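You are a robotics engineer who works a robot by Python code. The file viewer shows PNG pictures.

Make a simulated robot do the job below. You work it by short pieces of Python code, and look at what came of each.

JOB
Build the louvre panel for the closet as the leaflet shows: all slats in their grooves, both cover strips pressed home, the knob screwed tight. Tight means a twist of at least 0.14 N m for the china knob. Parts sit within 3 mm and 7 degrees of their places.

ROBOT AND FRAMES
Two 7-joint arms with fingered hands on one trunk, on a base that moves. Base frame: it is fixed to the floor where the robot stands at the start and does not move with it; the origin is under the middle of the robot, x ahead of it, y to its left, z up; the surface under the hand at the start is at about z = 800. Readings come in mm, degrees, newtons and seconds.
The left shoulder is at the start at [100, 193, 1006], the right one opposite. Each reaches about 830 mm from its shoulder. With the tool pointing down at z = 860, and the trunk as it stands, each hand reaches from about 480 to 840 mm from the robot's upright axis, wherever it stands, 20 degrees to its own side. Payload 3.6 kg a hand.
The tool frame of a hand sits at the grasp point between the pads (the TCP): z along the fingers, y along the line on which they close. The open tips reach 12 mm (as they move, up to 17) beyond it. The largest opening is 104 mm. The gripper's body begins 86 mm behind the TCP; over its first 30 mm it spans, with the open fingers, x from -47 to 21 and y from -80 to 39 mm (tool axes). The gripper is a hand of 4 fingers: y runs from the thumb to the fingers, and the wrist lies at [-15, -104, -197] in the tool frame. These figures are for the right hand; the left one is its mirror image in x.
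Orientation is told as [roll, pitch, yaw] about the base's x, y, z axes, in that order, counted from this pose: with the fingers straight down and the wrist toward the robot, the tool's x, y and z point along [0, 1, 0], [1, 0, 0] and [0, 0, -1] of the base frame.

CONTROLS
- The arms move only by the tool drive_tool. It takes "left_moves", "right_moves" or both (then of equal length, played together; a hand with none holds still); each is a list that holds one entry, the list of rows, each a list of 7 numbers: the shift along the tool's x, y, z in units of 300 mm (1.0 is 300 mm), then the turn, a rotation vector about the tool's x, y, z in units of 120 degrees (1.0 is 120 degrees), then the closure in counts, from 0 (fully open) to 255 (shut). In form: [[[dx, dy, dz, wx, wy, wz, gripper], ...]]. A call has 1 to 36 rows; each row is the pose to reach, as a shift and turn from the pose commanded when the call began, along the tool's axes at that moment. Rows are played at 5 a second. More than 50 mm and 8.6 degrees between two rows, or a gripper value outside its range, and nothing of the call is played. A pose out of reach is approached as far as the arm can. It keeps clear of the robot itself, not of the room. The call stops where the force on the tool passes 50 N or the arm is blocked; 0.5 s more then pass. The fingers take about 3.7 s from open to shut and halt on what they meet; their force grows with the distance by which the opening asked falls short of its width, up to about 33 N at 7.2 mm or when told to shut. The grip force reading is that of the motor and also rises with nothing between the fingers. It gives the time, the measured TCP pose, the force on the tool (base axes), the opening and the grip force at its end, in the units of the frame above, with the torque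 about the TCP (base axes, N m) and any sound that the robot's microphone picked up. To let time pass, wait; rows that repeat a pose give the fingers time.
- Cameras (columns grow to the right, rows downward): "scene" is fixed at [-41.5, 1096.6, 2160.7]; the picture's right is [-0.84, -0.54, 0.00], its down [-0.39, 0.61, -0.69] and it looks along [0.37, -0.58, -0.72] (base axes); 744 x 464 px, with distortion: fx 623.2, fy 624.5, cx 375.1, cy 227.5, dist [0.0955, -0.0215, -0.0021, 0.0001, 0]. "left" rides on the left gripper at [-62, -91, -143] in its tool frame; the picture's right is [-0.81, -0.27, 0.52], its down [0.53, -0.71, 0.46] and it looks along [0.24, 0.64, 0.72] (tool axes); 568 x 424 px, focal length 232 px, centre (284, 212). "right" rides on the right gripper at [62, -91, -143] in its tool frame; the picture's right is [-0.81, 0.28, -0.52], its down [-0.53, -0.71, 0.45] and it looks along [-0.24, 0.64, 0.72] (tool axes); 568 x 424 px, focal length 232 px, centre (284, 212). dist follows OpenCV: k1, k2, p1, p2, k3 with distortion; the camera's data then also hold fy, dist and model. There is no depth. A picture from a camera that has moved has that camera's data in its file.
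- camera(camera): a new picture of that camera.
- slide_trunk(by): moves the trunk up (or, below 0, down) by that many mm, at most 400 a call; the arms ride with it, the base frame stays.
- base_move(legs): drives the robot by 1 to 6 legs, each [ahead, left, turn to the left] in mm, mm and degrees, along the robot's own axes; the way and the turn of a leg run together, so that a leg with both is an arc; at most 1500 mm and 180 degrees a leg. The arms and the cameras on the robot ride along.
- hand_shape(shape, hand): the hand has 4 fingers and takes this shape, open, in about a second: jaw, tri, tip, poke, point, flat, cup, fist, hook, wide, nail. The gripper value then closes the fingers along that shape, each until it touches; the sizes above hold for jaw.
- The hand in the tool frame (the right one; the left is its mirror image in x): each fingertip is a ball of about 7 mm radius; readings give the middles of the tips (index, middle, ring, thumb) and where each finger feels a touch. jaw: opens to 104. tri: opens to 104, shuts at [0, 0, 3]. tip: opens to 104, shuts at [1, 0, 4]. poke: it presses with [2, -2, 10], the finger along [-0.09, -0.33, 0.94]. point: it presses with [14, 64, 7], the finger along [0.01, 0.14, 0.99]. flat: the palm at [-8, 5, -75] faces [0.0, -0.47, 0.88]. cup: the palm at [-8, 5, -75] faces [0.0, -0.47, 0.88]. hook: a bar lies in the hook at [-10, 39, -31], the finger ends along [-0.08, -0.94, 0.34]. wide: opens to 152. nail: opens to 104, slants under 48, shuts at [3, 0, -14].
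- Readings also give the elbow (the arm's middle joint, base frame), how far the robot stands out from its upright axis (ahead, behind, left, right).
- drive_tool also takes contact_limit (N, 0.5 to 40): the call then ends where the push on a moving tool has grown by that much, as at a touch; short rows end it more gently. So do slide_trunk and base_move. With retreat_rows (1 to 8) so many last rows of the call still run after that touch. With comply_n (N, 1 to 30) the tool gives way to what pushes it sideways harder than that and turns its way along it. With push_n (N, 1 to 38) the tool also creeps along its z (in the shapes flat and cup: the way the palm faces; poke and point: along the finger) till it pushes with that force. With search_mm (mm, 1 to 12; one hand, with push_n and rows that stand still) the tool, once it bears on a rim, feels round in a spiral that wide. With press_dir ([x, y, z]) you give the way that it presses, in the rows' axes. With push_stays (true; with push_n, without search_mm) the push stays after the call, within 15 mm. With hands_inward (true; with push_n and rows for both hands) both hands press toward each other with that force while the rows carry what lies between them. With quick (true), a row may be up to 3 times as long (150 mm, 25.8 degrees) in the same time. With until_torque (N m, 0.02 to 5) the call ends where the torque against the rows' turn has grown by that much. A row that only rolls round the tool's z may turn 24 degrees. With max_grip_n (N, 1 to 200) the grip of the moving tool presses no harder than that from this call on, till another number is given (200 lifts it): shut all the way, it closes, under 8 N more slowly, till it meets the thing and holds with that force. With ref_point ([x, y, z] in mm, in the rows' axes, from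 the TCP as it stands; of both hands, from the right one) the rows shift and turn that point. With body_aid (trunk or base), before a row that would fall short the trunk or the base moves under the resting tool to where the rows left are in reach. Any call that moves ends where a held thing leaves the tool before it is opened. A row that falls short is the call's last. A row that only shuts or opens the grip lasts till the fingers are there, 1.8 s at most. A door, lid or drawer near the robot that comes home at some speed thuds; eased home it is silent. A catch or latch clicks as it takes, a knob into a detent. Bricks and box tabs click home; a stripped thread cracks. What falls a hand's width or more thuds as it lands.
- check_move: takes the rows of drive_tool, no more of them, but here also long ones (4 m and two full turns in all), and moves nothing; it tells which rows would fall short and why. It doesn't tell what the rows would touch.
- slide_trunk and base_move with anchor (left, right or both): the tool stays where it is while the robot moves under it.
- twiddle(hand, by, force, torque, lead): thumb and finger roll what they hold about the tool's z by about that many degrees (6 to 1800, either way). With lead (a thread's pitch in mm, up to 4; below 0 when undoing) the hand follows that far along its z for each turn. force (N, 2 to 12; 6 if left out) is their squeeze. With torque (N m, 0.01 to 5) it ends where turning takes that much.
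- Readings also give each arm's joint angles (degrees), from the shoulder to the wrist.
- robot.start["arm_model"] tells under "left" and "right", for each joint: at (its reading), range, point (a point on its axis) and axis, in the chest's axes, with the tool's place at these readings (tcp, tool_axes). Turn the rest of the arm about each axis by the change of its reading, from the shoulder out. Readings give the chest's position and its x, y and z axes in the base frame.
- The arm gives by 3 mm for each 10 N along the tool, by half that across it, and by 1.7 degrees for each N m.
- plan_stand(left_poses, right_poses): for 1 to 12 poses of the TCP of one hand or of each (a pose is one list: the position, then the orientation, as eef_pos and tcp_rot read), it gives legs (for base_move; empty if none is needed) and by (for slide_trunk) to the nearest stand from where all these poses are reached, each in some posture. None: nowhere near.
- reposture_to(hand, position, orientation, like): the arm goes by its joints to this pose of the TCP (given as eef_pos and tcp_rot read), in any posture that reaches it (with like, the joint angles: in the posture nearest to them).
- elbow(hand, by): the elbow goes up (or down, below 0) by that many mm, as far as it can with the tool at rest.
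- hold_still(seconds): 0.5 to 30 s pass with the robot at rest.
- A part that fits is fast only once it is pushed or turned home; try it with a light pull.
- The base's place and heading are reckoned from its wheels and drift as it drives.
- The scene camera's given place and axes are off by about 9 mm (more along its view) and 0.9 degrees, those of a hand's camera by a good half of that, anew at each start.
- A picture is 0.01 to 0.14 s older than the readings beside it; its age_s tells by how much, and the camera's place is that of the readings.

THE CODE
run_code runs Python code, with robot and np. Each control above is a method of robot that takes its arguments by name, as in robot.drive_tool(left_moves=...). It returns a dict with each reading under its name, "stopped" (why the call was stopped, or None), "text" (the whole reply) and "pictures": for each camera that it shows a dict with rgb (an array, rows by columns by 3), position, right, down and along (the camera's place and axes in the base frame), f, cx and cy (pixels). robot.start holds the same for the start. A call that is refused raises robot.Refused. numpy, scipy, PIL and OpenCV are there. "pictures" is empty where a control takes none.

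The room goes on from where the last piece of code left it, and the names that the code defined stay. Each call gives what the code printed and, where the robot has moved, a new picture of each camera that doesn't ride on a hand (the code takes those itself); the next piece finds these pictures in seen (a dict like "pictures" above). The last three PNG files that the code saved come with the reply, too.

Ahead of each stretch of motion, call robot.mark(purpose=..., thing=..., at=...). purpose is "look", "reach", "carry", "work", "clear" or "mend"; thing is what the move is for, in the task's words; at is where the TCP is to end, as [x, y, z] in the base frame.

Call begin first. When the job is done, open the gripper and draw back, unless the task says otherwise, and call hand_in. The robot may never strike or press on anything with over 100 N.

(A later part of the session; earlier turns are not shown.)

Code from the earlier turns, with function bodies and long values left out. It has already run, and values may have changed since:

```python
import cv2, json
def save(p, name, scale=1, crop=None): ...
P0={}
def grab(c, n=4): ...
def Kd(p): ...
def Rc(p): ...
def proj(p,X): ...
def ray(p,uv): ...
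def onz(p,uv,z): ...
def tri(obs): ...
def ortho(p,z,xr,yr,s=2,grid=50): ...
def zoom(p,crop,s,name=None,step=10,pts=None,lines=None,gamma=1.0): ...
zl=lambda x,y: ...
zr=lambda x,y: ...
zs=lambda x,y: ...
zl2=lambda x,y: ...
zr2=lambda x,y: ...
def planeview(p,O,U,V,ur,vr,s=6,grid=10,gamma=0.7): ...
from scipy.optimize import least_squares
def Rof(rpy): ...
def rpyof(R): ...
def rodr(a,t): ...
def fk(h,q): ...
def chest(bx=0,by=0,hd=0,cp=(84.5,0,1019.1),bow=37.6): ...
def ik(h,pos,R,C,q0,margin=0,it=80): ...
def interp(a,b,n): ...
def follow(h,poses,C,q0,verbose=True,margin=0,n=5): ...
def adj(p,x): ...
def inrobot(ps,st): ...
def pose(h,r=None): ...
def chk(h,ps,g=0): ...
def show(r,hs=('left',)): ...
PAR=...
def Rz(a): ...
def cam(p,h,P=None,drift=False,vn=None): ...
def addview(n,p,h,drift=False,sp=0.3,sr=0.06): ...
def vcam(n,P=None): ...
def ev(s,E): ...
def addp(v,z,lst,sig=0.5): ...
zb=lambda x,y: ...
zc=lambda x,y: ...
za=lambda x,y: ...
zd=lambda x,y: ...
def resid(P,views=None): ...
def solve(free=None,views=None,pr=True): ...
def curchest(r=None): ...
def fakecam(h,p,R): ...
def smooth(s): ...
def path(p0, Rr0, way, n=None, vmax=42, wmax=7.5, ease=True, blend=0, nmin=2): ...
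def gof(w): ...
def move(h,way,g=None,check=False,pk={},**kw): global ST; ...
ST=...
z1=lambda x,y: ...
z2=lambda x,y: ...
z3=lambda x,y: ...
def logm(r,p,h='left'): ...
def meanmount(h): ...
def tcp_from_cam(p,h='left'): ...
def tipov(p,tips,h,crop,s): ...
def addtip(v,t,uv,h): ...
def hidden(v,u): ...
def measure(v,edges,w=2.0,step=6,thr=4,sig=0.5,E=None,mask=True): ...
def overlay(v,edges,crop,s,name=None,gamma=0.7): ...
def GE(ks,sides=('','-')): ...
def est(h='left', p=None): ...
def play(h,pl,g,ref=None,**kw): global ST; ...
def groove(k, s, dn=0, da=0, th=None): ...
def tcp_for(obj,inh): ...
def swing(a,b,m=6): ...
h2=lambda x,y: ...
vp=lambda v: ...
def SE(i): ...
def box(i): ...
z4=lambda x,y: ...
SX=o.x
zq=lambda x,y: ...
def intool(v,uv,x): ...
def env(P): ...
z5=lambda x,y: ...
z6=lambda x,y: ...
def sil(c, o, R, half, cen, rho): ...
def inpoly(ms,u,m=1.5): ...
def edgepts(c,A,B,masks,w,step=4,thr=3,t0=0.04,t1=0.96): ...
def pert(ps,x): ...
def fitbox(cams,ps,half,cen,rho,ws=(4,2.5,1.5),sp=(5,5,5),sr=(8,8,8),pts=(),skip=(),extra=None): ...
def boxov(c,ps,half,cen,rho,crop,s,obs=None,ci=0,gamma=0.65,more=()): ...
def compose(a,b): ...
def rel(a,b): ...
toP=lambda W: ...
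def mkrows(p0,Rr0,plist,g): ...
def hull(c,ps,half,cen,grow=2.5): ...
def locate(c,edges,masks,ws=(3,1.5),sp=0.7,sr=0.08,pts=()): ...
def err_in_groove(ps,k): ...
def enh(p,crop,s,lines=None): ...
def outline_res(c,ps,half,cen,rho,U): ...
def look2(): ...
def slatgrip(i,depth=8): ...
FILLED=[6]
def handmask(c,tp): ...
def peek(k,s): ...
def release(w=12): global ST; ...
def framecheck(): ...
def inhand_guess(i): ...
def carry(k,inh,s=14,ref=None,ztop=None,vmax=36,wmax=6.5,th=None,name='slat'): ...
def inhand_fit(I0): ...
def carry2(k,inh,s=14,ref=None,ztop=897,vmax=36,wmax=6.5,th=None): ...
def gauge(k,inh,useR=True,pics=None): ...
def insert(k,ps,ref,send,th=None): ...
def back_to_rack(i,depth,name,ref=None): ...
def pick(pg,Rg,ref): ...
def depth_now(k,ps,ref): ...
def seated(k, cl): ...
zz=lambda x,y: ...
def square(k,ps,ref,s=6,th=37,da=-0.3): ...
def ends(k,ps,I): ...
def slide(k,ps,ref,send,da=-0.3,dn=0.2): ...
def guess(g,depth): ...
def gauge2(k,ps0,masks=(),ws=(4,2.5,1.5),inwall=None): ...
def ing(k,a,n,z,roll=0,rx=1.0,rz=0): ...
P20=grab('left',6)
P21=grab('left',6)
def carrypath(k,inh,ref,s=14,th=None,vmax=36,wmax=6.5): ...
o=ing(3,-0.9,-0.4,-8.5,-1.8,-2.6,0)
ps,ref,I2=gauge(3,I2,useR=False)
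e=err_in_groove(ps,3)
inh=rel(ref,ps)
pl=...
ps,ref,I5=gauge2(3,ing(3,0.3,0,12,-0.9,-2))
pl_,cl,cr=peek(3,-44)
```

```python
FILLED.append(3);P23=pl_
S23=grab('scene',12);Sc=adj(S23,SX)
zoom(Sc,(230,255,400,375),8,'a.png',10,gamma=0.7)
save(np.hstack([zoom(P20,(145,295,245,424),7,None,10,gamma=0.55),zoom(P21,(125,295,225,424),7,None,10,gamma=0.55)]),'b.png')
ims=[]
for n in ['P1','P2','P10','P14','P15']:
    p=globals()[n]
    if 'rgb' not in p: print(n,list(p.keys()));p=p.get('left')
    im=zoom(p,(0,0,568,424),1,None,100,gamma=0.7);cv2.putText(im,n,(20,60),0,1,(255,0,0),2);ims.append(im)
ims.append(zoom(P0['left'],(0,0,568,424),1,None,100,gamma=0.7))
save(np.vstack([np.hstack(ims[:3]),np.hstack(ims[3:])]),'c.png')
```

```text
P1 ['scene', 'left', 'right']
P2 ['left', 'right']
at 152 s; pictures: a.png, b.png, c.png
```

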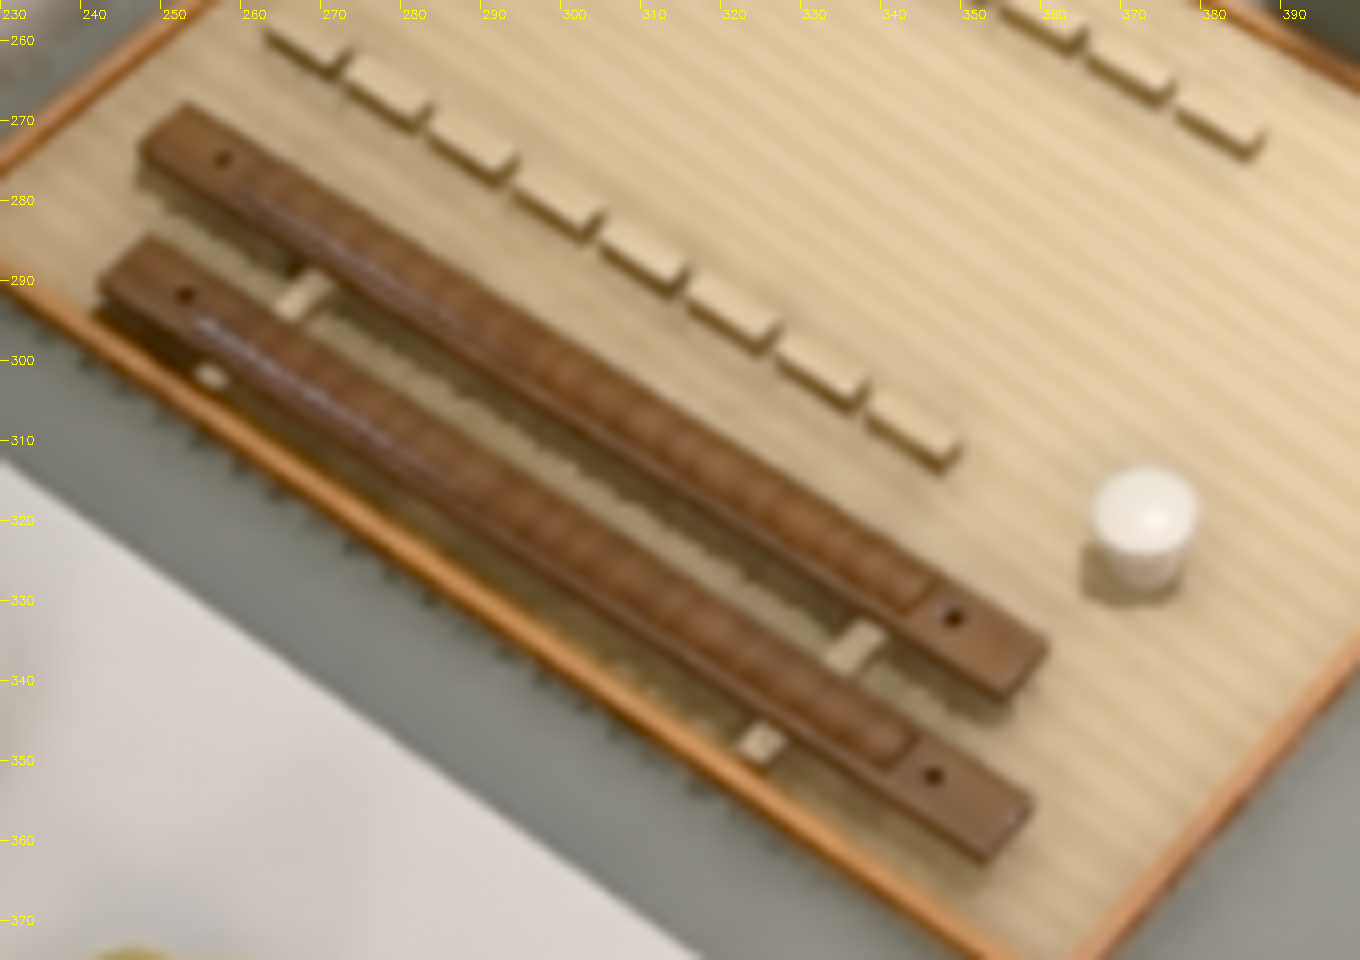

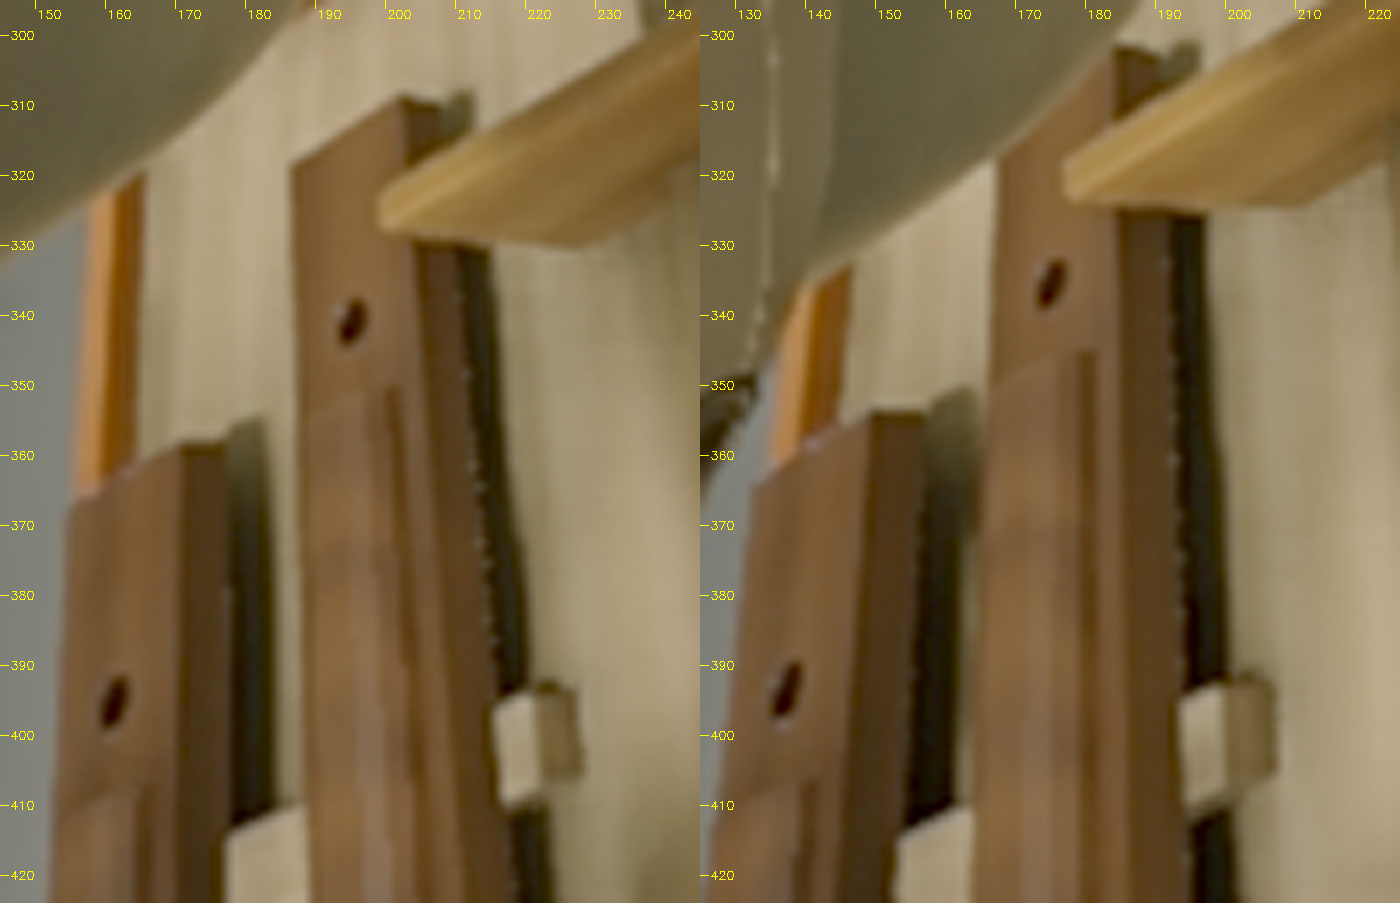

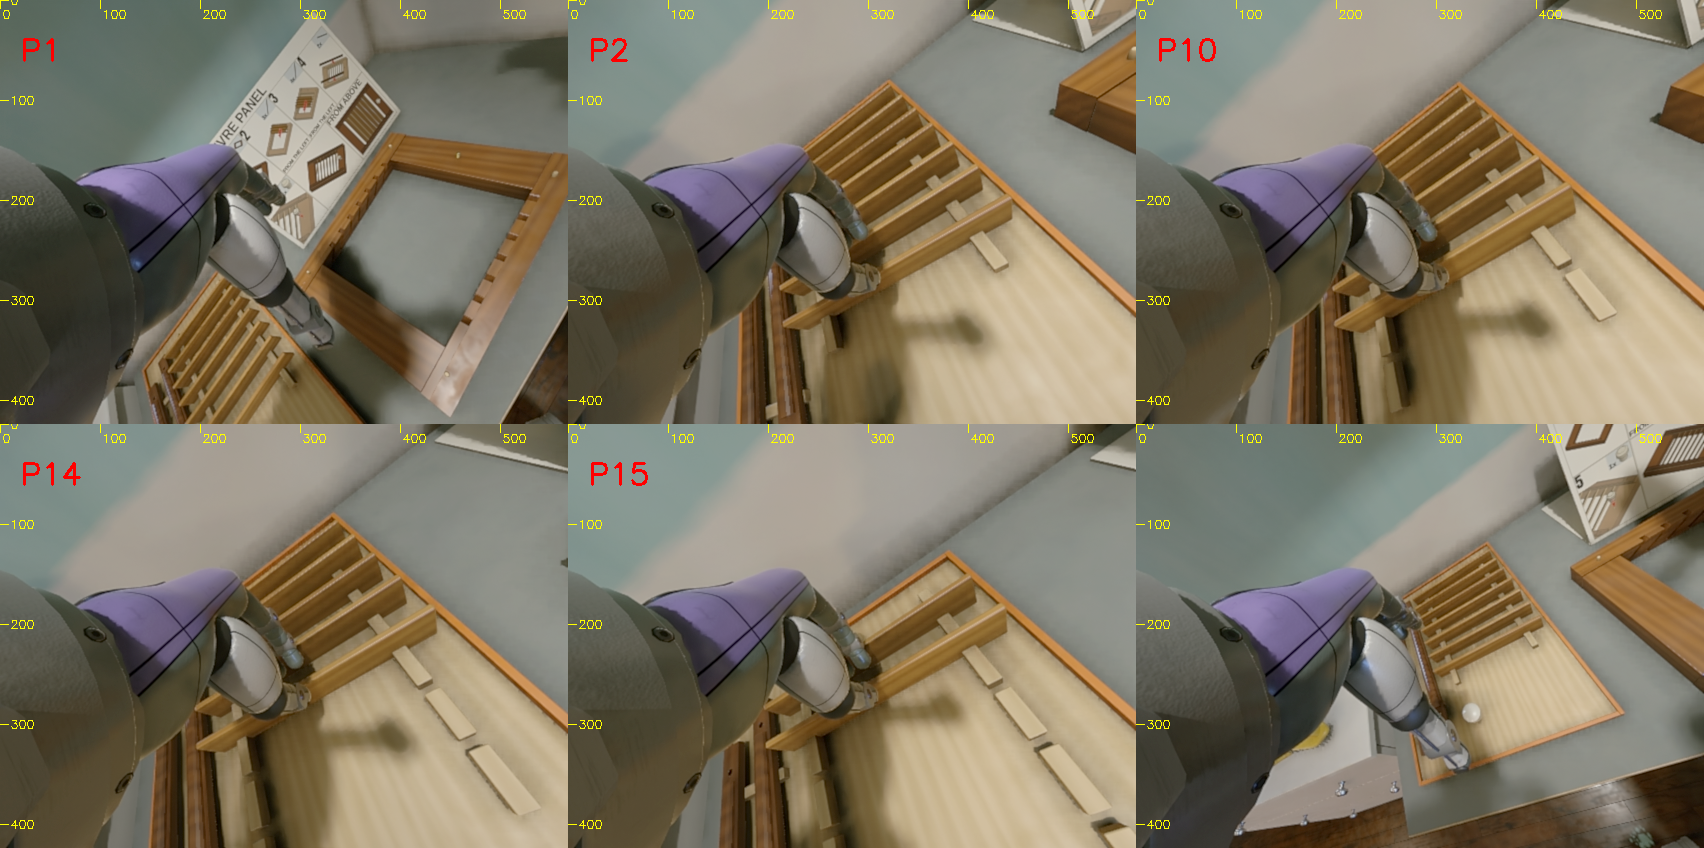

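```python
c20,c21=cam(P20,'L'),cam(P21,'L')
OB=[(Sc,'A','h',1,0,(257.9,274.9),.3),(Sc,'A','h',-1,0,(349.25,332.1),.3),(Sc,'A','t',1,-1,(253.4,267.6),.6),(Sc,'A','t',1,1,(247.4,272.9),.8),(Sc,'A','t',-1,-1,(361.1,335.6),.6),(Sc,'A','t',-1,1,(355.6,341),.8),
(Sc,'B','h',1,0,(253.1,291.75),.3),(Sc,'B','h',-1,0,(346.75,351.9),.3),(Sc,'B','t',1,-1,(248.6,284.1),.6),(Sc,'B','t',1,1,(242.4,289.9),.8),(Sc,'B','t',-1,-1,(359.1,355),.6),(Sc,'B','t',-1,1,(353.4,361),.8),
(c20,'A','h',1,0,(195.1,341),.3),(c20,'A','t',1,-1,(202.6,308.7),.4),(c20,'A','t',1,1,(186.6,319),.4),(c20,'A','b',1,-1,(208,309.6),.6),(c20,'B','h',1,0,(161.3,395.3),.3),(c20,'B','t',1,-1,(170.7,358.3),.4),(c20,'B','t',1,1,(155,367.9),.5),(c20,'B','b',1,-1,(177,358),.5),
(c21,'A','h',1,0,(175,335.4),.3),(c21,'A','t',1,-1,(184.4,301.6),.4),(c21,'B','h',1,0,(137.3,393.3),.3),(c21,'B','t',1,-1,(149.3,353.9),.4),(c21,'B','t',1,1,(132.7,364.3),.5),(c21,'B','b',1,-1,(156.7,353.9),.4)]
def spt(x,s,kind,sx,sy):
    o=x[0:3] if s=='A' else x[3:6];z,L,W,Tk,H,off=x[6:12]
    v=np.array([sx*H,off,0]) if kind=='h' else np.array([sx*L/2,sy*W/2,-Tk if kind=='b' else 0])
    return np.array([o[0],o[1],z])+Rz(o[2])@v
def f(x): return np.r_[np.concatenate([(proj(c,spt(x,s,k,sx,sy))+(x[12:14] if c is Sc else 0)-uv)/sg for c,s,k,sx,sy,uv,sg in OB]),x[12:14]/0.5]
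o=least_squares(f,[675,330,-4,646,383,-4,820,380,30,10,159.4,0,0,0]);XS=o.x
print(XS,np.sqrt(np.diag(np.linalg.inv(o.jac.T@o.jac))),np.abs(o.fun).max())
print({k:round(v,2) for k,v in PAR.items()})
```

```text
[670.36 338.97  -2.98 642.25 390.25  -2.88 826.57 378.14  24.88   8.03 160.64   0.62  -0.11   0.52] [0.58 0.89 0.15 0.49 0.98 0.15 0.74 0.76 0.42 0.41 0.34 0.31 0.32 0.34] 1.7462430322196574
{'fx': 489.94, 'fy': -214.83, 'fz': 838.76, 'fa': -1.81, 'Ai': 110.09, 'Ao': 144.18, 'Ag': 120.15, 'Bo': 199.31, 'Bi': 132.32, 'g0': 86.97, 'gp': 33.94, 'gw': 9.8, 'Ad': 123.37, 'Bd': 159.39, 'hd': 8.07, 'Bs': -165.73, 'hs': 8.98, 'T': 38.89, 'rx': 584.45, 'ry': 202.33, 'rz': 845.15, 'ra': -4.2, 'rp': 40.17, 'SL': 237.72, 'SW': 38.49, 'STh': 6.01, 'L0': -6.47, 'L1': 2.68, 'L2': -2.31, 'L3': 0.25, 'L4': 0.2, 'L5': 0.38, 'R0': -3.06, 'R1': -3.62, 'R2': -7.39, 'R3': 0.15, 'R4': 0.29, 'R5': 0.09, 'D0': -0.21, 'D1': -3.36, 'D2': 0.61, 'L0_0': -0.13, 'L0_1': 0.14, 'L0_2': -0.59, 'L0_3': 0.07, 'L0_4': 0.07, 'L0_5': 0.0, 'R0_0': 0.13, 'R0_1': -0.19, 'R0_2': 0.14, 'R0_3': -0.02, 'R0_4': -0.01, 'R0_5': 0.01, 'L1_0': -0.47, 'L1_1': -0.52, 'L1_2': 0.55, 'L1_3': -0.08, 'L1_4': 0.03, 'L1_5': 0.01, 'R1_0': 0.02, 'R1_1': -0.25, 'R1_2': 0.37, 'R1_3': -0.02, 'R1_4': -0.04, 'R1_5': -0.01, 'L2_0': 0.15, 'L2_1': -0.52, 'L2_2': -0.0, 'L2_3': 0.02, 'L2_4': 0.02, 'L2_5': -0.05, 'R2_0': -0.12, 'R2_1': 0.6, 'R2_2': -0.38, 'R2_3': 0.04, 'R2_4': 0.04, 'R2_5': -0.01, 'L3_0': 0.34, 'L3_1': 0.75, 'L3_2': -0.03, 'L3_3': -0.02, 'L3_4': -0.04, 'L3_5': 0.04, 'L4_0': 0.37, 'L4_1': 0.03, 'L4_2': -0.25, 'L4_3': -0.03, 'L4_4': -0.04, 'L4_5': 0.02, 'R4_0': -0.0, 'R4_1': -0.0, 'R4_2': -0.0, 'R4_3': 0.0, 'R4_4': -0.0, 'R4_5': 0.0, 'L5_0': -0.34, 'L5_1': 0.12, 'L5_2': 0.36, 'L5_3': -0.01, 'L5_4': -0.01, 'L5_5': -0.06,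 'qz': -27.53, 'qi': 78.9, 'qo': 90.9, 'qe': -36.7, 'qs': -3.66, 'qy': -0.32, 'ex': 570.86, 'ey': 168.77, 'ea': -15.15, 'ln0': -0.61, 'ln1': 0.12, 'ln2': -1.34, 'ln3': -1.26, 'ln4': -1.7, 'ln5': -1.49, 'ln6': -1.8, 'L6_0': 0.0, 'L6_1': 0.0, 'L6_2': 0.0, 'L6_3': 0.0, 'L6_4': 0.0, 'L6_5': 0.0, 'L7_0': 0.0, 'L7_1': 0.0, 'L7_2': 0.0, 'L7_3': 0.0, 'L7_4': 0.0, 'L7_5': 0.0, 'L8_0': 0.0, 'L8_1': 0.0, 'L8_2': 0.0, 'L8_3': 0.0, 'L8_4': 0.0, 'L8_5': 0.0, 'L10_0': 0.0, 'L10_1': 0.0, 'L10_2': 0.0, 'L10_3': 0.0, 'L10_4': 0.0, 'L10_5': 0.0, 'L11_0': 0.0, 'L11_1': 0.0, 'L11_2': 0.0, 'L11_3': 0.0, 'L11_4': 0.0, 'L11_5': 0.0, 'L14_0': 0.0, 'L14_1': 0.0, 'L14_2': 0.0, 'L14_3': 0.0, 'L14_4': 0.0, 'L14_5': 0.0}
at 152 s; pictures: none, as the robot has not moved
```

```python
C=curchest();q0=ST['left_joint angles'];cur=list(ST['left_eef_pos'])+list(ST['left_tcp_rot'])
W=[cur,[560,60,900,0,10,0],[642,390,826,0,0,87],[642,390,880,0,0,87],[613,-219,847,0,0,-2],[608,-378,857,0,0,-20],[618,-59,857,0,0,0],[670,339,826,0,0,87],[366,-211,847,0,0,-2],[361,-370,857,0,0,-40],[372,-52,857,0,0,-20],[484,277,830,0,0,-10],[485,-380,870,0,0,-60]]
follow('left',np.array(W,float),C,q0);print()
W=[cur,[560,60,900,0,10,-93],[642,390,826,0,0,-93],[642,390,880,0,0,-93],[613,-219,847,0,0,-182],[366,-211,847,0,0,-182]]
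follow('left',np.array(W,float),C,q0);print()
print(chk('left',[[560,60,900,0,10,0],[642,390,826,0,0,87],[642,390,880,0,0,87],[613,-219,847,0,0,-2],[608,-378,857,0,0,-20],[618,-59,857,0,0,0],[670,339,826,0,0,87],[366,-211,847,0,0,-2],[361,-370,857,0,0,-40],[372,-52,857,0,0,-20],[484,277,830,0,0,-10],[485,-380,870,0,0,-60]]))
```

```text
[ 488. -241.  858.   -4.   34.  -97.] [128.  28. -79.  89.  94. -98.  -3.] 0.0 elb [ 494.   18. 1022.]
[560.  60. 900.   0.  10.   0.] [132.  91. -73. 126.  78. -96.  63.] 0.1 0.1 elb [ 364.  319. 1022.]
[642. 390. 826.   0.   0.  87.] [123.  98. -84.  82.  54. -99.  99.] 0.2 0.2 elb [ 336.  337. 1016.]
[642. 390. 880.   0.   0.  87.] [ 126.   96.  -77.   80.   50. -107.   93.] 0.0 0.0 elb [ 342.  333. 1018.]
[ 613. -219.  847.    0.    0.   -2.] [126.  41. -82. 103.  53. -96.  87.] 0.0 0.0 elb [ 496.   87. 1009.]
[ 608. -378.  857.    0.    0.  -20.] [128.  17. -83.  74.  54. -83.  68.] 0.0 0.0 elb [ 478.  -43. 1018.]
[618. -59. 857.   0.   0.   0.] [125.  70. -79. 120.  57. -92.  79.] 0.1 0.1 elb [ 446.  234. 1012.]
[670. 339. 826.   0.   0.  87.] [ 121.   90.  -82.   80.   54. -103.  104.] 0.0 0.1 elb [ 371.  314. 1013.]
[ 366. -211.  847.    0.    0.   -2.] [ 149.   22. -101.  138.   80. -103.  142.] 0.0 9.6 elb [ 470.   -5. 1120.]
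[ 361. -370.  857.    0.    0.  -40.] [146.  12. -99. 115.  67. -81.  98.] 0.0 0.0 elb [ 456.  -60. 1106.]
[372. -52. 857.   0.   0. -20.] [ 170.   61. -115.  144.   92.  -86.   90.] 79.3 79.3 elb [ 435.  216. 1120.]
[484. 277. 830.   0.   0. -10.] [169. 142. -93. 128.  74. -91.   2.] 0.1 80.1 elb [151. 334. 857.]
[ 485. -380.  870.    0.    0.  -60.] [ 154.   22. -114.   98.   82.  -49.   55.] 0.0 14.2 elb [ 465.   -1. 1134.]

[ 488. -241.  858.   -4.   34.  -97.] [128.  28. -79.  89.  94. -98.  -3.] 0.0 elb [ 494.   18. 1022.]
[560.  60. 900.   0.  10. -93.] [121.  89. -65. 105. 114. -88. -42.] 0.1 0.1 elb [ 375.  311. 1020.]
[642. 390. 826.   0.   0. -93.] [ 124.   75.  -18.    7.   49. -114. -127.] 29.4 29.4 elb [ 413.  277. 1014.]
[642. 390. 880.   0.   0. -93.] [ 163.   75. -147.   14.  149. -110. -125.] 49.8 49.8 elb [ 436.  248. 1031.]
[ 613. -219.  847.    0.    0. -182.] [ 137.    7. -143.   18.  164. -115. -143.] 8.0 8.0 elb [ 460.  -81. 1043.]
[ 366. -211.  847.    0.    0. -182.] [ 167.   22. -136.  105.  164.  -66. -112.] 0.0 0.1 elb [ 443.   23. 1183.]

ERR row 12 goes too far
at 152 s; pictures: scene
```

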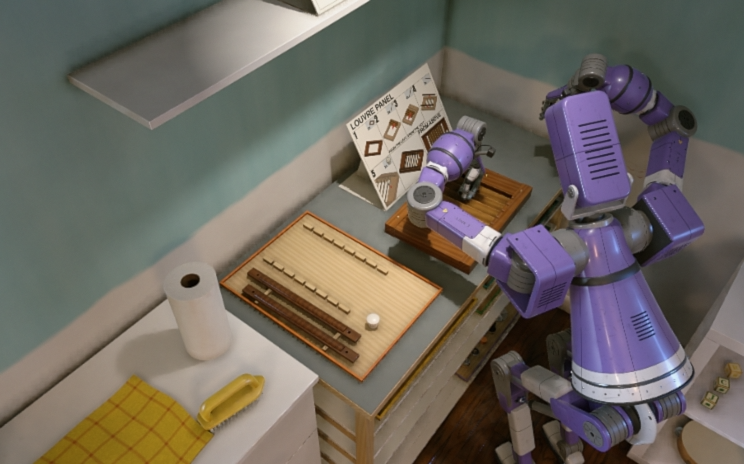

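```python
qn=[149,22,-101,138,80,-103,142]
for P_ in [(372,-52),(361,-370),(366,-211)]:
  for yaw in range(-180,180,30):
    best=None
    for q7 in(-120,0,120):
        q,e,pts=ik('left',[*P_,857],Rof([0,0,yaw]),C,[149,40,-95,130,90,-90,q7],margin=2)
        if best is None or e<best[1]:best=(q,e,pts)
    print(P_,yaw,np.round(best[0]),round(best[1],1),np.round(best[2][3]))
print(chk('left',[[560,60,900,0,10,0],[642,390,826,0,0,87],[642,390,880,0,0,87],[613,-219,847,0,0,-2],[608,-378,857,0,0,-20],[618,-59,857,0,0,0]]))
print(chk('left',[[560,60,900,0,10,0],[670,339,826,0,0,87],[670,339,880,0,0,87],[540,-100,880,0,0,20],[366,-211,880,0,0,-2],[366,-211,847,0,0,-2],[361,-370,857,0,0,-40]]))
```

```text
(372, -52) -180 [141.  67. -97. 126. 135. -90. -88.] 0.0 [ 452.  221. 1044.]
(372, -52) -150 [141.  78. -95. 132. 131. -78. -67.] 0.0 [ 417.  271. 1031.]
(372, -52) -120 [139.  89. -91. 140. 121. -67. -40.] 0.0 [ 375.  311. 1018.]
(372, -52) -90 [ 160.   93. -110.  142.  111.  -64.  -12.] 29.5 [ 359.  323. 1009.]
(372, -52) -60 [ 168.   89. -116.  142.  100.  -69.   23.] 63.9 [ 374.  312. 1023.]
(372, -52) -30 [ 168.   70. -113.  142.   93.  -82.   70.] 85.0 [ 423.  250. 1089.]
(372, -52) 0 [ 168.   45. -114.  142.   96.  -96.  122.] 76.2 [ 450.  137. 1159.]
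(372, -52) 30 [ 168.   34. -117.  142.  106. -101.  159.] 45.6 [ 447.   80. 1180.]
(372, -52) 60 [ 158.   37. -109.  142.  114. -108. -170.] 9.9 [ 470.   84. 1138.]
(372, -52) 90 [ 147.   42. -101.  135.  122. -112. -145.] 0.1 [ 484.  101. 1092.]
(372, -52) 120 [ 145.   48. -101.  128.  130. -108. -126.] 0.0 [ 483.  130. 1075.]
(372, -52) 150 [ 143.   56.  -99.  125.  134. -101. -108.] 0.0 [ 474.  172. 1059.]
(361, -370) -180 [133.   6. -91.  68. 133. -90. -87.] 0.0 [ 452.  -96. 1043.]
(361, -370) -150 [127.  17. -81.  85. 117. -75. -52.] 0.0 [ 478.  -45. 1013.]
(361, -370) -120 [129.  24. -84. 101. 101. -60. -13.] 0.0 [ 489.   -6. 1022.]
(361, -370) -90 [140.  25. -97. 112.  80. -53.  36.] 0.0 [ 484.    2. 1076.]
(361, -370) -60 [ 168.   10. -122.  117. -105.   44.  -92.] 0.0 [ 410.  -40. 1202.]
(361, -370) -30 [ 147.    8. -100.  113.   70.  -86.  108.] 0.0 [ 445.  -76. 1115.]
(361, -370) 0 [ 143.   -1.  -96.  101.   76. -105.  130.] 0.0 [ 423. -122. 1093.]
(361, -370) 30 [ 144.   -9.  -99.   85.   90. -113.  151.] 0.0 [ 394. -154. 1095.]
(361, -370) 60 [ 148.  -16. -108.   68.  111. -113.  168.] 0.0 [ 362. -176. 1107.]
(361, -370) 90 [ 147.  -17. -113.   58.  127. -113. -170.] 8.0 [ 360. -180. 1101.]
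(361, -370) 120 [ 145.  -17. -117.   46.  142. -113. -151.] 0.1 [ 363. -183. 1087.]
(361, -370) 150 [ 130.   -6.  -85.   53.  123. -112. -112.] 0.1 [ 414. -148. 1028.]
(366, -211) -180 [129.  36. -84. 106. 129. -88. -77.] 0.0 [ 497.   60. 1021.]
(366, -211) -150 [129.  46. -84. 116. 122. -72. -52.] 0.0 [ 493.  114. 1021.]
(366, -211) -120 [131.  54. -85. 128. 106. -59. -16.] 0.0 [ 483.  155. 1026.]
(366, -211) -90 [135.  56. -88. 139.  82. -59.  30.] 0.0 [ 478.  166. 1040.]
(366, -211) -60 [ 151.   46. -102.  142.   71.  -68.   74.] 13.9 [ 478.  123. 1100.]
(366, -211) -30 [ 154.   32. -103.  142.   73.  -87.  112.] 11.0 [ 472.   52. 1133.]
(366, -211) 0 [ 146.   22.  -96.  137.   81. -109.  143.] 0.0 [ 474.   -7. 1105.]
(366, -211) 30 [ 152.   14. -102.  125.   99. -108.  167.] 0.0 [ 452.  -42. 1135.]
(366, -211) 60 [ 147.   12. -101.  114.  111. -113. -170.] 2.2 [ 455.  -56. 1113.]
(366, -211) 90 [ 144.   14. -100.  104.  123. -113. -149.] 0.0 [ 463.  -52. 1095.]
(366, -211) 120 [ 134.   19.  -90.   99.  127. -113. -123.] 0.0 [ 481.  -30. 1047.]
(366, -211) 150 [ 138.   27.  -96.   99.  135.  -98. -105.] 0.0 [ 488.   10. 1064.]
every row is in reach
left fingertips at the last pose, as now bent (base frame): [[630.0, -65.0, 853.0], [630.0, -48.0, 853.0], [630.0, -32.0, 857.0], [606.0, -60.0, 854.0]]
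every row is in reach
left fingertips at the last pose, as now bent (base frame): [[366.0, -382.0, 853.0], [377.0, -369.0, 853.0], [388.0, -357.0, 857.0], [351.0, -363.0, 853.0]]
at 152 s; pictures: scene
```

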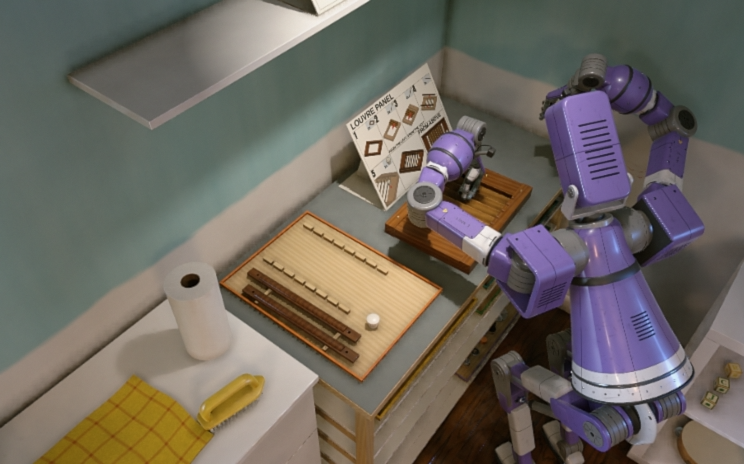

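```python
RB=Rof([0,0,90+XS[5]]);cB=np.array([XS[3],XS[4],XS[6]-4]);RA=Rof([0,0,90+XS[2]]);cA=np.array([XS[0],XS[1],XS[6]-4])
ref=est('left');gB=cB+RB@np.array([-2,0,-3.3]);pre=(gB+[0,0,24],RB)
up=(np.array([ref[0][0],ref[0][1]+12,885.]),ref[1])
pl=path(*ref,swing(up,(pre[0]+[-4,-14,22],RB),m=10)+[pre],blend=12,vmax=44,wmax=7.8)
gs=list(np.interp(np.arange(len(pl)),[3,len(pl)-6],[gof(10),gof(37)]))
robot.mark(purpose='reach',thing='first cover strip',at=gB.tolist())
play('left',pl,gs,ref);print(len(pl))
P24=grab('left',8);c=cam(P24,'L');tp=tcp_from_cam(P24);print(tp[0]-pre[0])
CH=np.array([189.07,12.45,4.0]);CC=np.zeros(3)
save(boxov(c,(cB,RB),CH,CC,0.3,(100,60,568,424),3),'a.png')
```

```text
t 158.4 stopped None
left [643.6, 389.9, 849.5] [-0.2, 0.3, 87.3] F [-0.9, 0.7, 0.6] T [-0.03, -0.01, -0.01] w 37.2 gf 0.0
   q [119.8, 97.2, -77.2, 81.0, 53.4, -101.6, 97.0] elb [340.3, 335.0, 1020.6] tips [[-6.3, 26.0, 3.9], [11.1, 26.5, 4.6], [27.2, 25.7, 0.1], [0.1, -26.1, 2.6]]
   left joints allow a turn about the tool's z of : [140.0, -30.0]
29
[-0.45  0.04 -0.84]
at 158 s; pictures: scene, a.png
```

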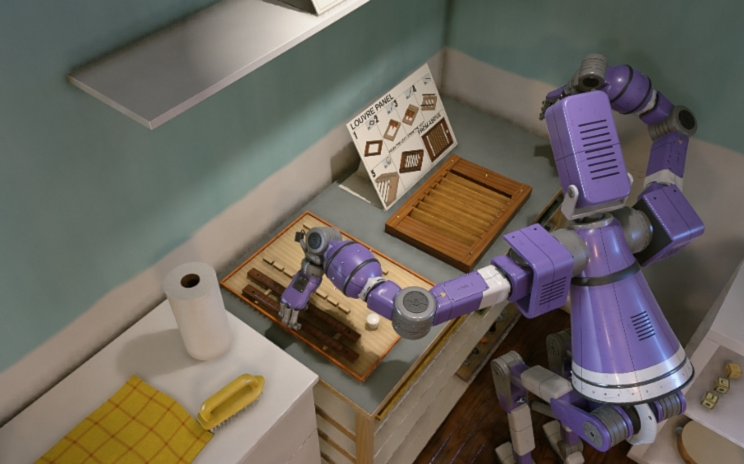

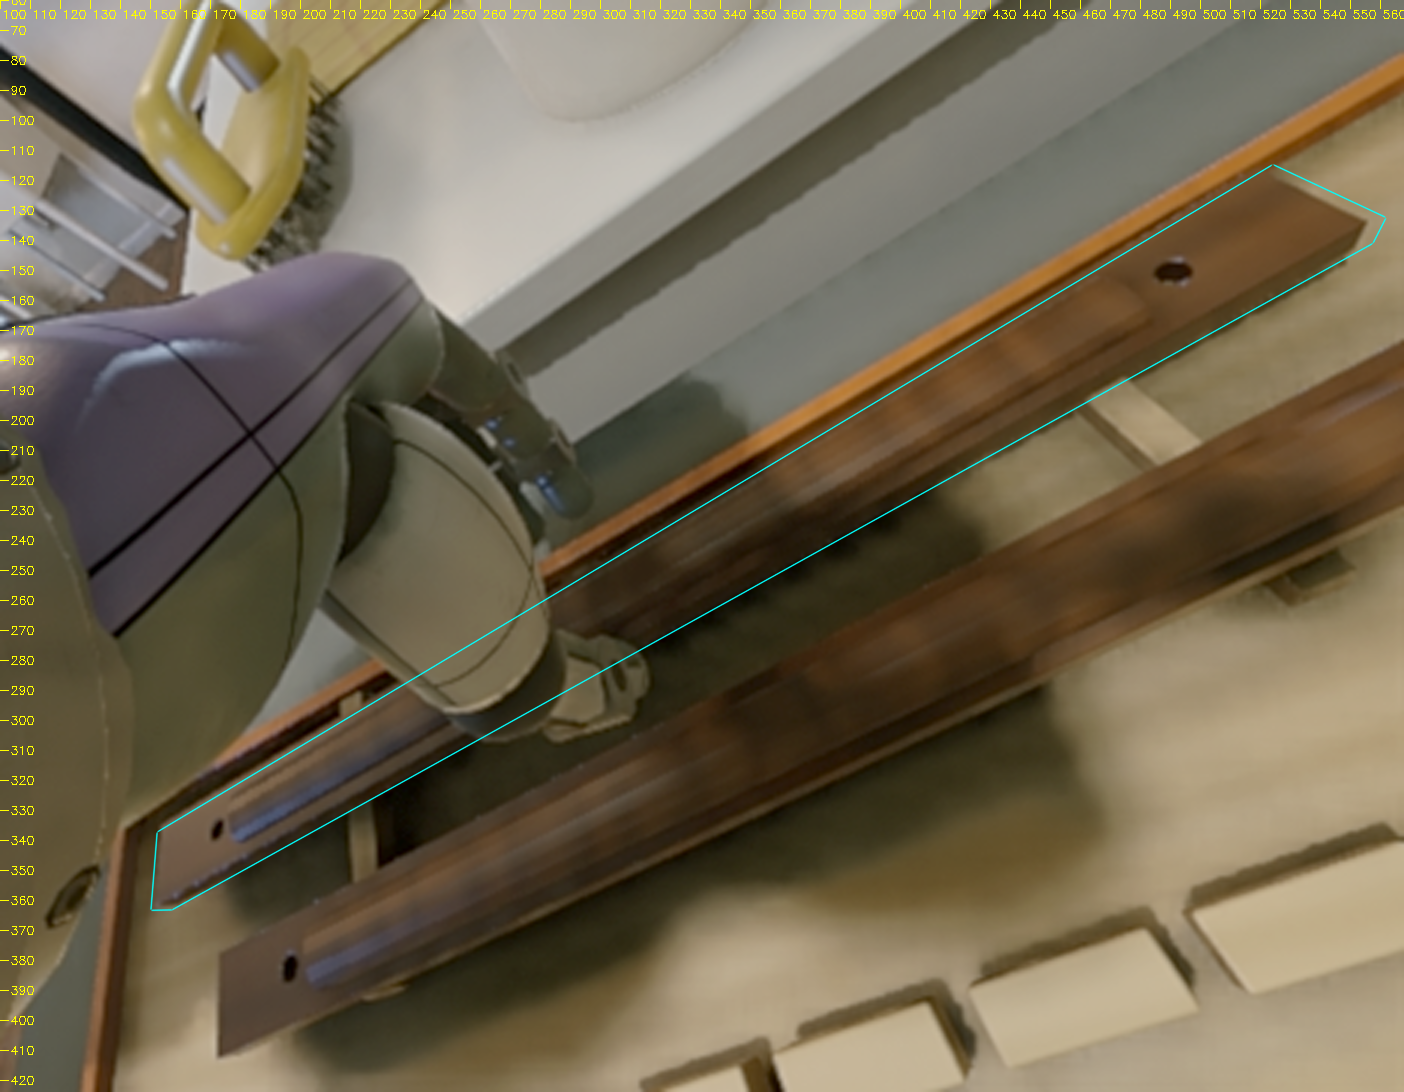

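```python
save(enh(c,(460,105,568,190),12),'a.png');save(enh(c,(140,320,230,420),11),'b.png')
def blob(p,uv,r=6,dark=True,frac=0.5,ch=0):
    u=np.array(uv,float)
    for it in range(3):
        x0,y0=int(round(u[0]-r)),int(round(u[1]-r));im=p['rgb'][y0:y0+2*r,x0:x0+2*r].astype(np.float32);g=im[...,ch] if ch is not None else im.mean(2)
        g=cv2.resize(g,None,fx=8,fy=8,interpolation=cv2.INTER_CUBIC);g=-g if dark else g
        yy,xx=np.mgrid[:g.shape[0],:g.shape[1]];d=np.hypot((xx+.5)/8+x0-u[0],(yy+.5)/8+y0-u[1])
        bg=np.median(g[(d>0.75*r)&(d<r)]);pk=np.percentile(g[d<r*0.4],97)
        m=(g>bg+frac*(pk-bg)).astype(np.uint8);n,lab=cv2.connectedComponents(m);i=lab.flat[np.argmax(np.where(d<r*0.4,g,-1e9))];m=lab==i
        u=np.array([(xx[m].mean()+.5)/8+x0,(yy[m].mean()+.5)/8+y0])
    return u,m.sum()/64
print(blob(c,(491,150),10),blob(c,(172.3,336.5),5),blob(c,(196.5,382.5),6))
S24=grab('scene',10);R24=grab('right',10)
zoom(R24,(0,30,220,300),5,'c.png',20,gamma=0.7)
```

```text
(array([490.88, 150.68]), np.float64(63.140625)) (array([172.5 , 336.71]), np.float64(17.703125)) (array([196.76, 382.96]), np.float64(33.0625))
at 158 s; pictures: a.png, b.png, c.png
```

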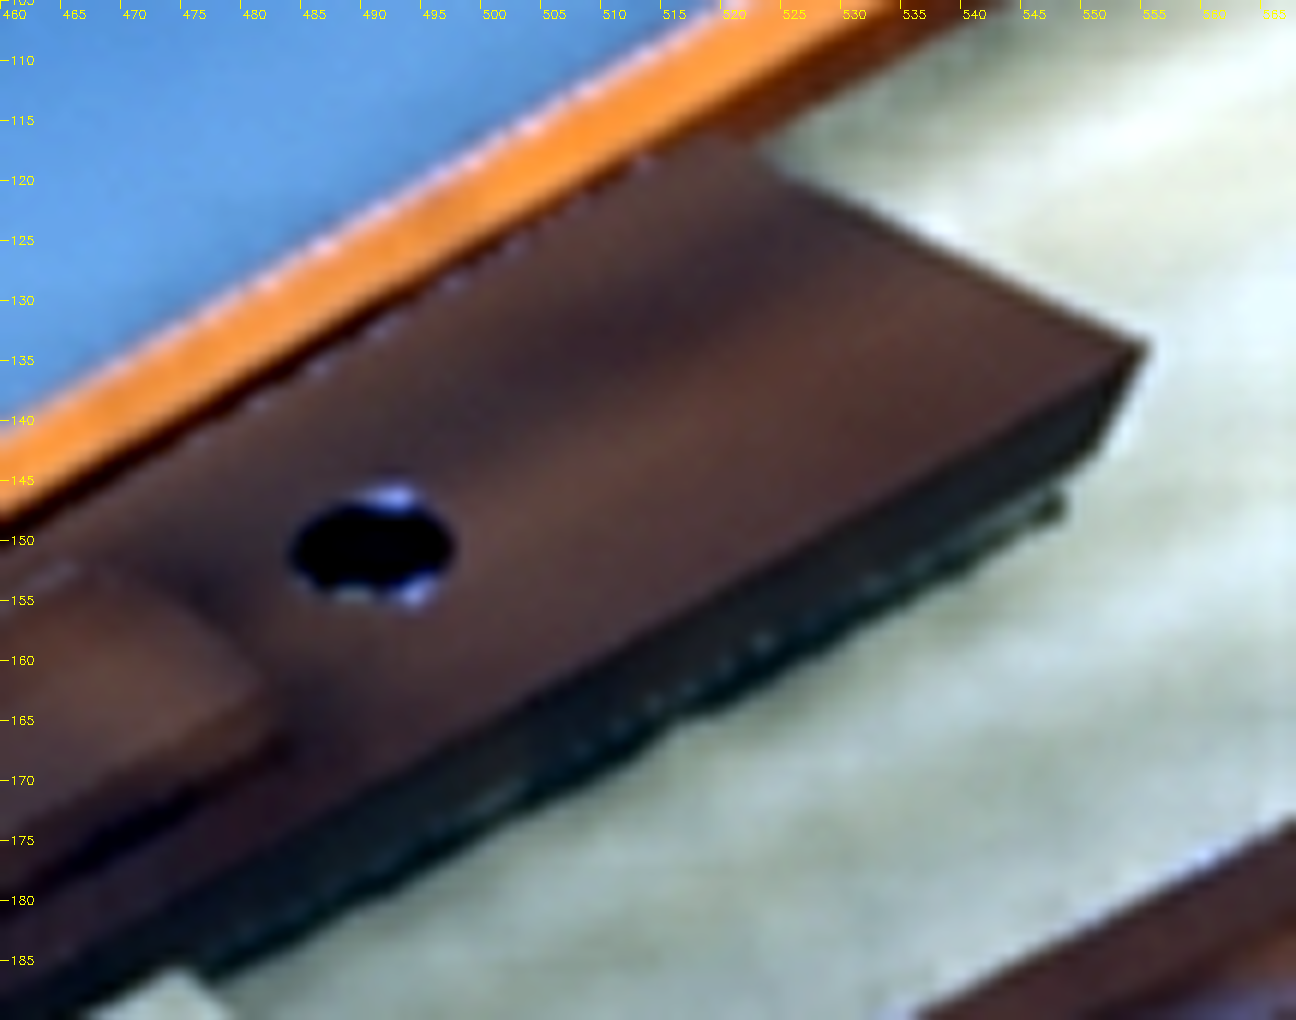

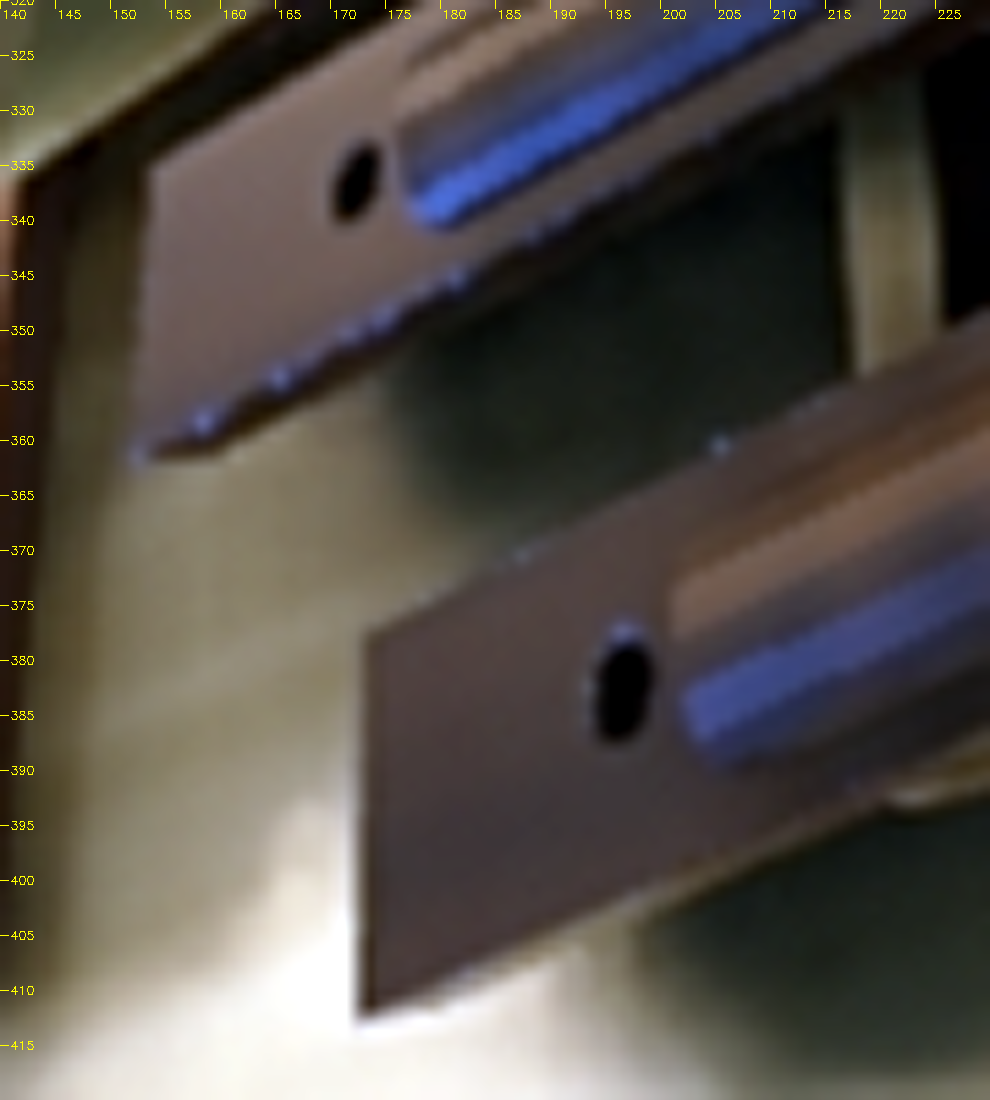

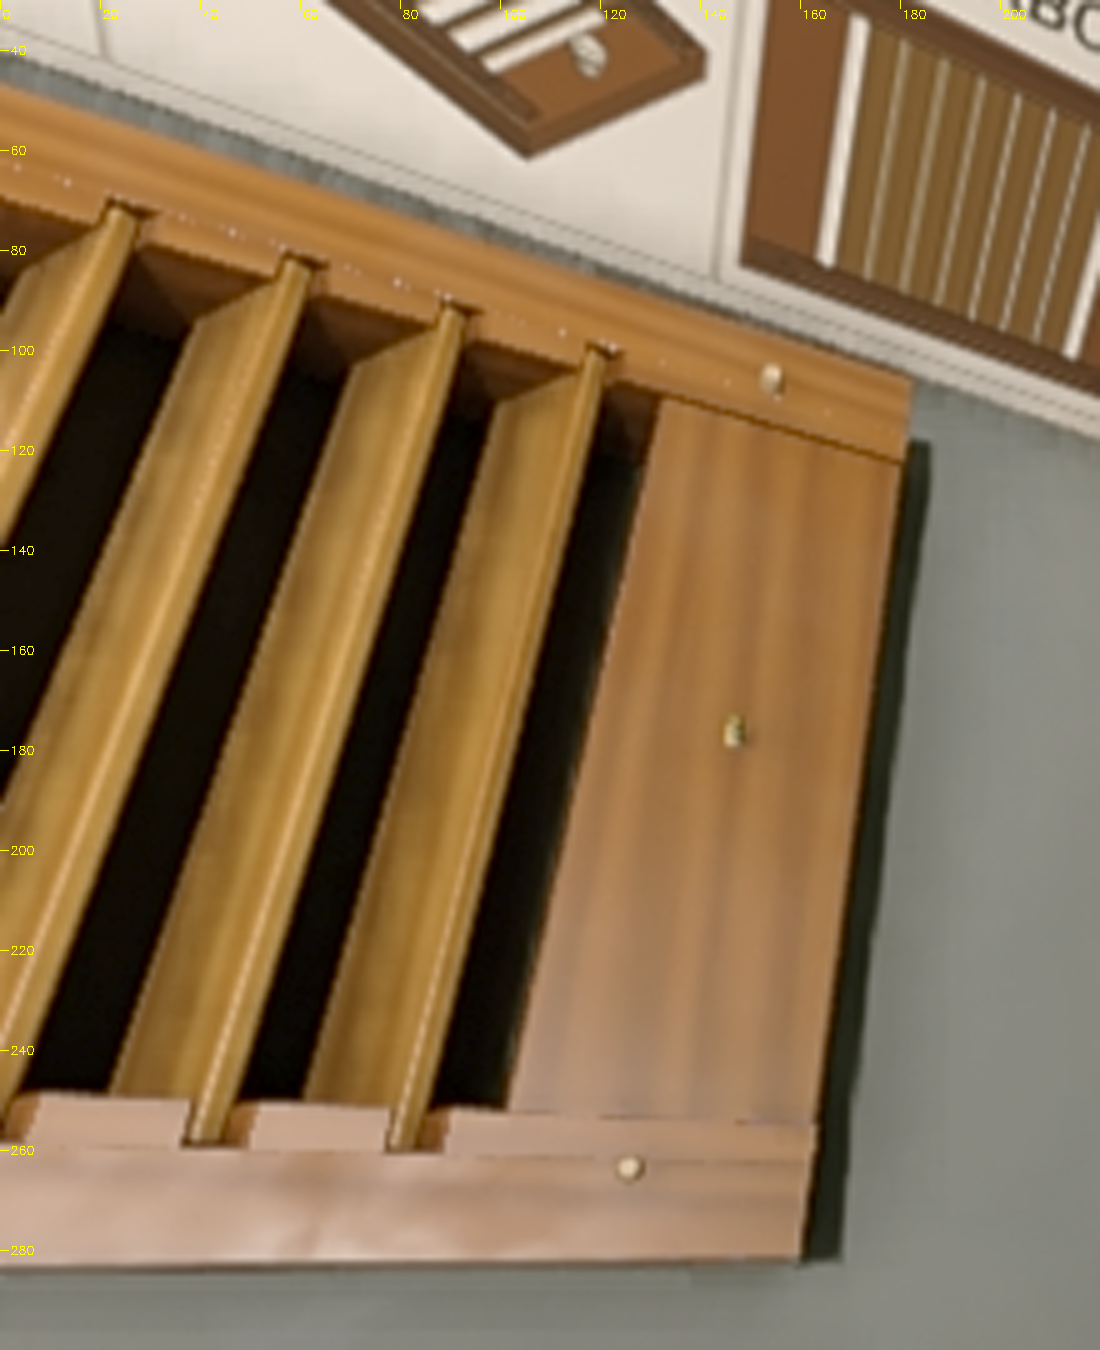

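```python
c24=c
OB2=[(c24,'B','h',1,0,(490.9,150.7),.3),(c24,'B','t',1,1,(519,115.8),.6),(c24,'B','t',1,-1,(555.8,133.6),.4),(c24,'B','b',1,-1,(551,143.3),.5),(c24,'B','h',-1,0,(172.5,336.7),.3),(c24,'B','t',-1,1,(153.5,335),.4),(c24,'B','t',-1,-1,(151.6,362),.5),(c24,'B','b',-1,-1,(159.5,361.6),.7),(c24,'A','h',-1,0,(196.7,382.7),.3),(c24,'A','t',-1,1,(173,377.8),.4),(c24,'A','t',-1,-1,(172.5,412.8),.4)]
def f(x,obs,Hs):
    cams={id(Sc):adj(Sc,np.r_[x[12:15],0,0,0]),id(c20):adj(c20,x[15:21]),id(c21):adj(c21,x[21:27]),id(c24):adj(c24,x[27:33])}
    sg6=np.array([.7,.7,.7,.08,.08,.08])
    return np.r_[np.concatenate([(proj(cams[id(c)],spt(x,s,k,sx,sy))-uv)/sg for c,s,k,sx,sy,uv,sg in obs]),x[12:15]/3,x[15:21]/sg6,x[21:27]/sg6,x[27:33]/sg6,(x[10]-159.4)/Hs]
for obs,Hs in((OB2,.1),(OB+OB2,10),(OB+OB2,.2)):
    o=least_squares(f,np.r_[XS[:12],np.zeros(21)],args=(obs,Hs));print(o.x,np.sqrt(np.diag(np.linalg.inv(o.jac.T@o.jac)))[:12],np.abs(o.fun).max().round(1))
XS2=o.x
```

```text
[671.11 341.66  -2.79 641.62 392.55  -2.8  824.4  378.07  25.4    9.1  159.4   -0.08  -0.    -0.     0.    -0.     0.     0.     0.    -0.    -0.     0.     0.     0.    -0.    -0.    -0.    -0.
  -0.     0.    -0.01  -0.    -0.  ] [0.86 2.27 0.68 0.84 0.78 0.1  0.77 0.57 0.27 0.45 0.1  0.26] 0.9
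[671.71 341.8   -2.97 642.83 393.27  -2.78 823.85 378.85  25.41   8.47 160.16   0.21   1.17   1.69  -1.46  -0.19  -0.07   0.04  -0.01  -0.01   0.02  -0.74  -0.5   -0.29  -0.04   0.02   0.04   0.86
   0.48   0.33  -0.    -0.06  -0.03] [0.56 0.64 0.08 0.56 0.73 0.08 0.67 1.01 0.23 0.29 0.43 0.17] 1.7
[671.95 341.45  -2.98 643.15 392.77  -2.77 824.4  377.49  25.32   8.47 159.53   0.19   2.59   0.13  -3.    -0.27   0.03   0.1    0.    -0.     0.03  -0.82  -0.39  -0.19  -0.03   0.03   0.05   0.95
   0.35   0.25  -0.01  -0.07  -0.02] [0.54 0.59 0.08 0.52 0.66 0.08 0.57 0.53 0.22 0.29 0.18 0.17] 1.8
at 158 s; pictures: none, as the robot has not moved
```

```python
CH=np.array([189.0,12.7,4.4]);HB=159.4
cB=np.array([641.8,392.5,824.3-4.4]);RB=Rof([0,0,87.2]);cA=np.array([671.4,341.5,824.3-4.4]);RA=Rof([0,0,87.0])
gB=cB+RB@np.array([-2,0,-3.4]);h=tp[0][2]-gB[2]
pl=[(gB+[0,0,z*h],RB) for z in(0.7,0.35,0.1,0,0)]
play('left',pl,[gof(35),gof(33),gof(32),255,255],tp,max_grip_n=7)
P25=grab('left',8);c=cam(P25,'L');tp=tcp_from_cam(P25);print(tp[0]-gB)
save(boxov(c,(cB,RB),CH,CC,0.3,(100,60,568,424),3),'a.png')
```

```text
t 159.9 stopped None
left [643.3, 392.2, 823.5] [0.0, -0.2, 87.3] F [0.0, -0.4, 0.8] T [0.01, 0.01, 0.01] w 25.4 gf 5.1
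   q [117.2, 97.5, -80.1, 81.2, 54.8, -97.6, 100.0] elb [338.9, 335.0, 1018.5] tips [[-5.9, 21.6, 4.4], [10.8, 16.0, 4.6], [27.3, 18.8, 0.7], [0.0, -22.8, 2.6]]
   left_touch : [None, [10.9, 9.5, 4.0], None, [0.1, -16.2, 3.0]]
   left joints allow a turn about the tool's z of : [150.0, -60.0]
[-0.2   0.56  0.88]
at 160 s; pictures: scene, a.png
```

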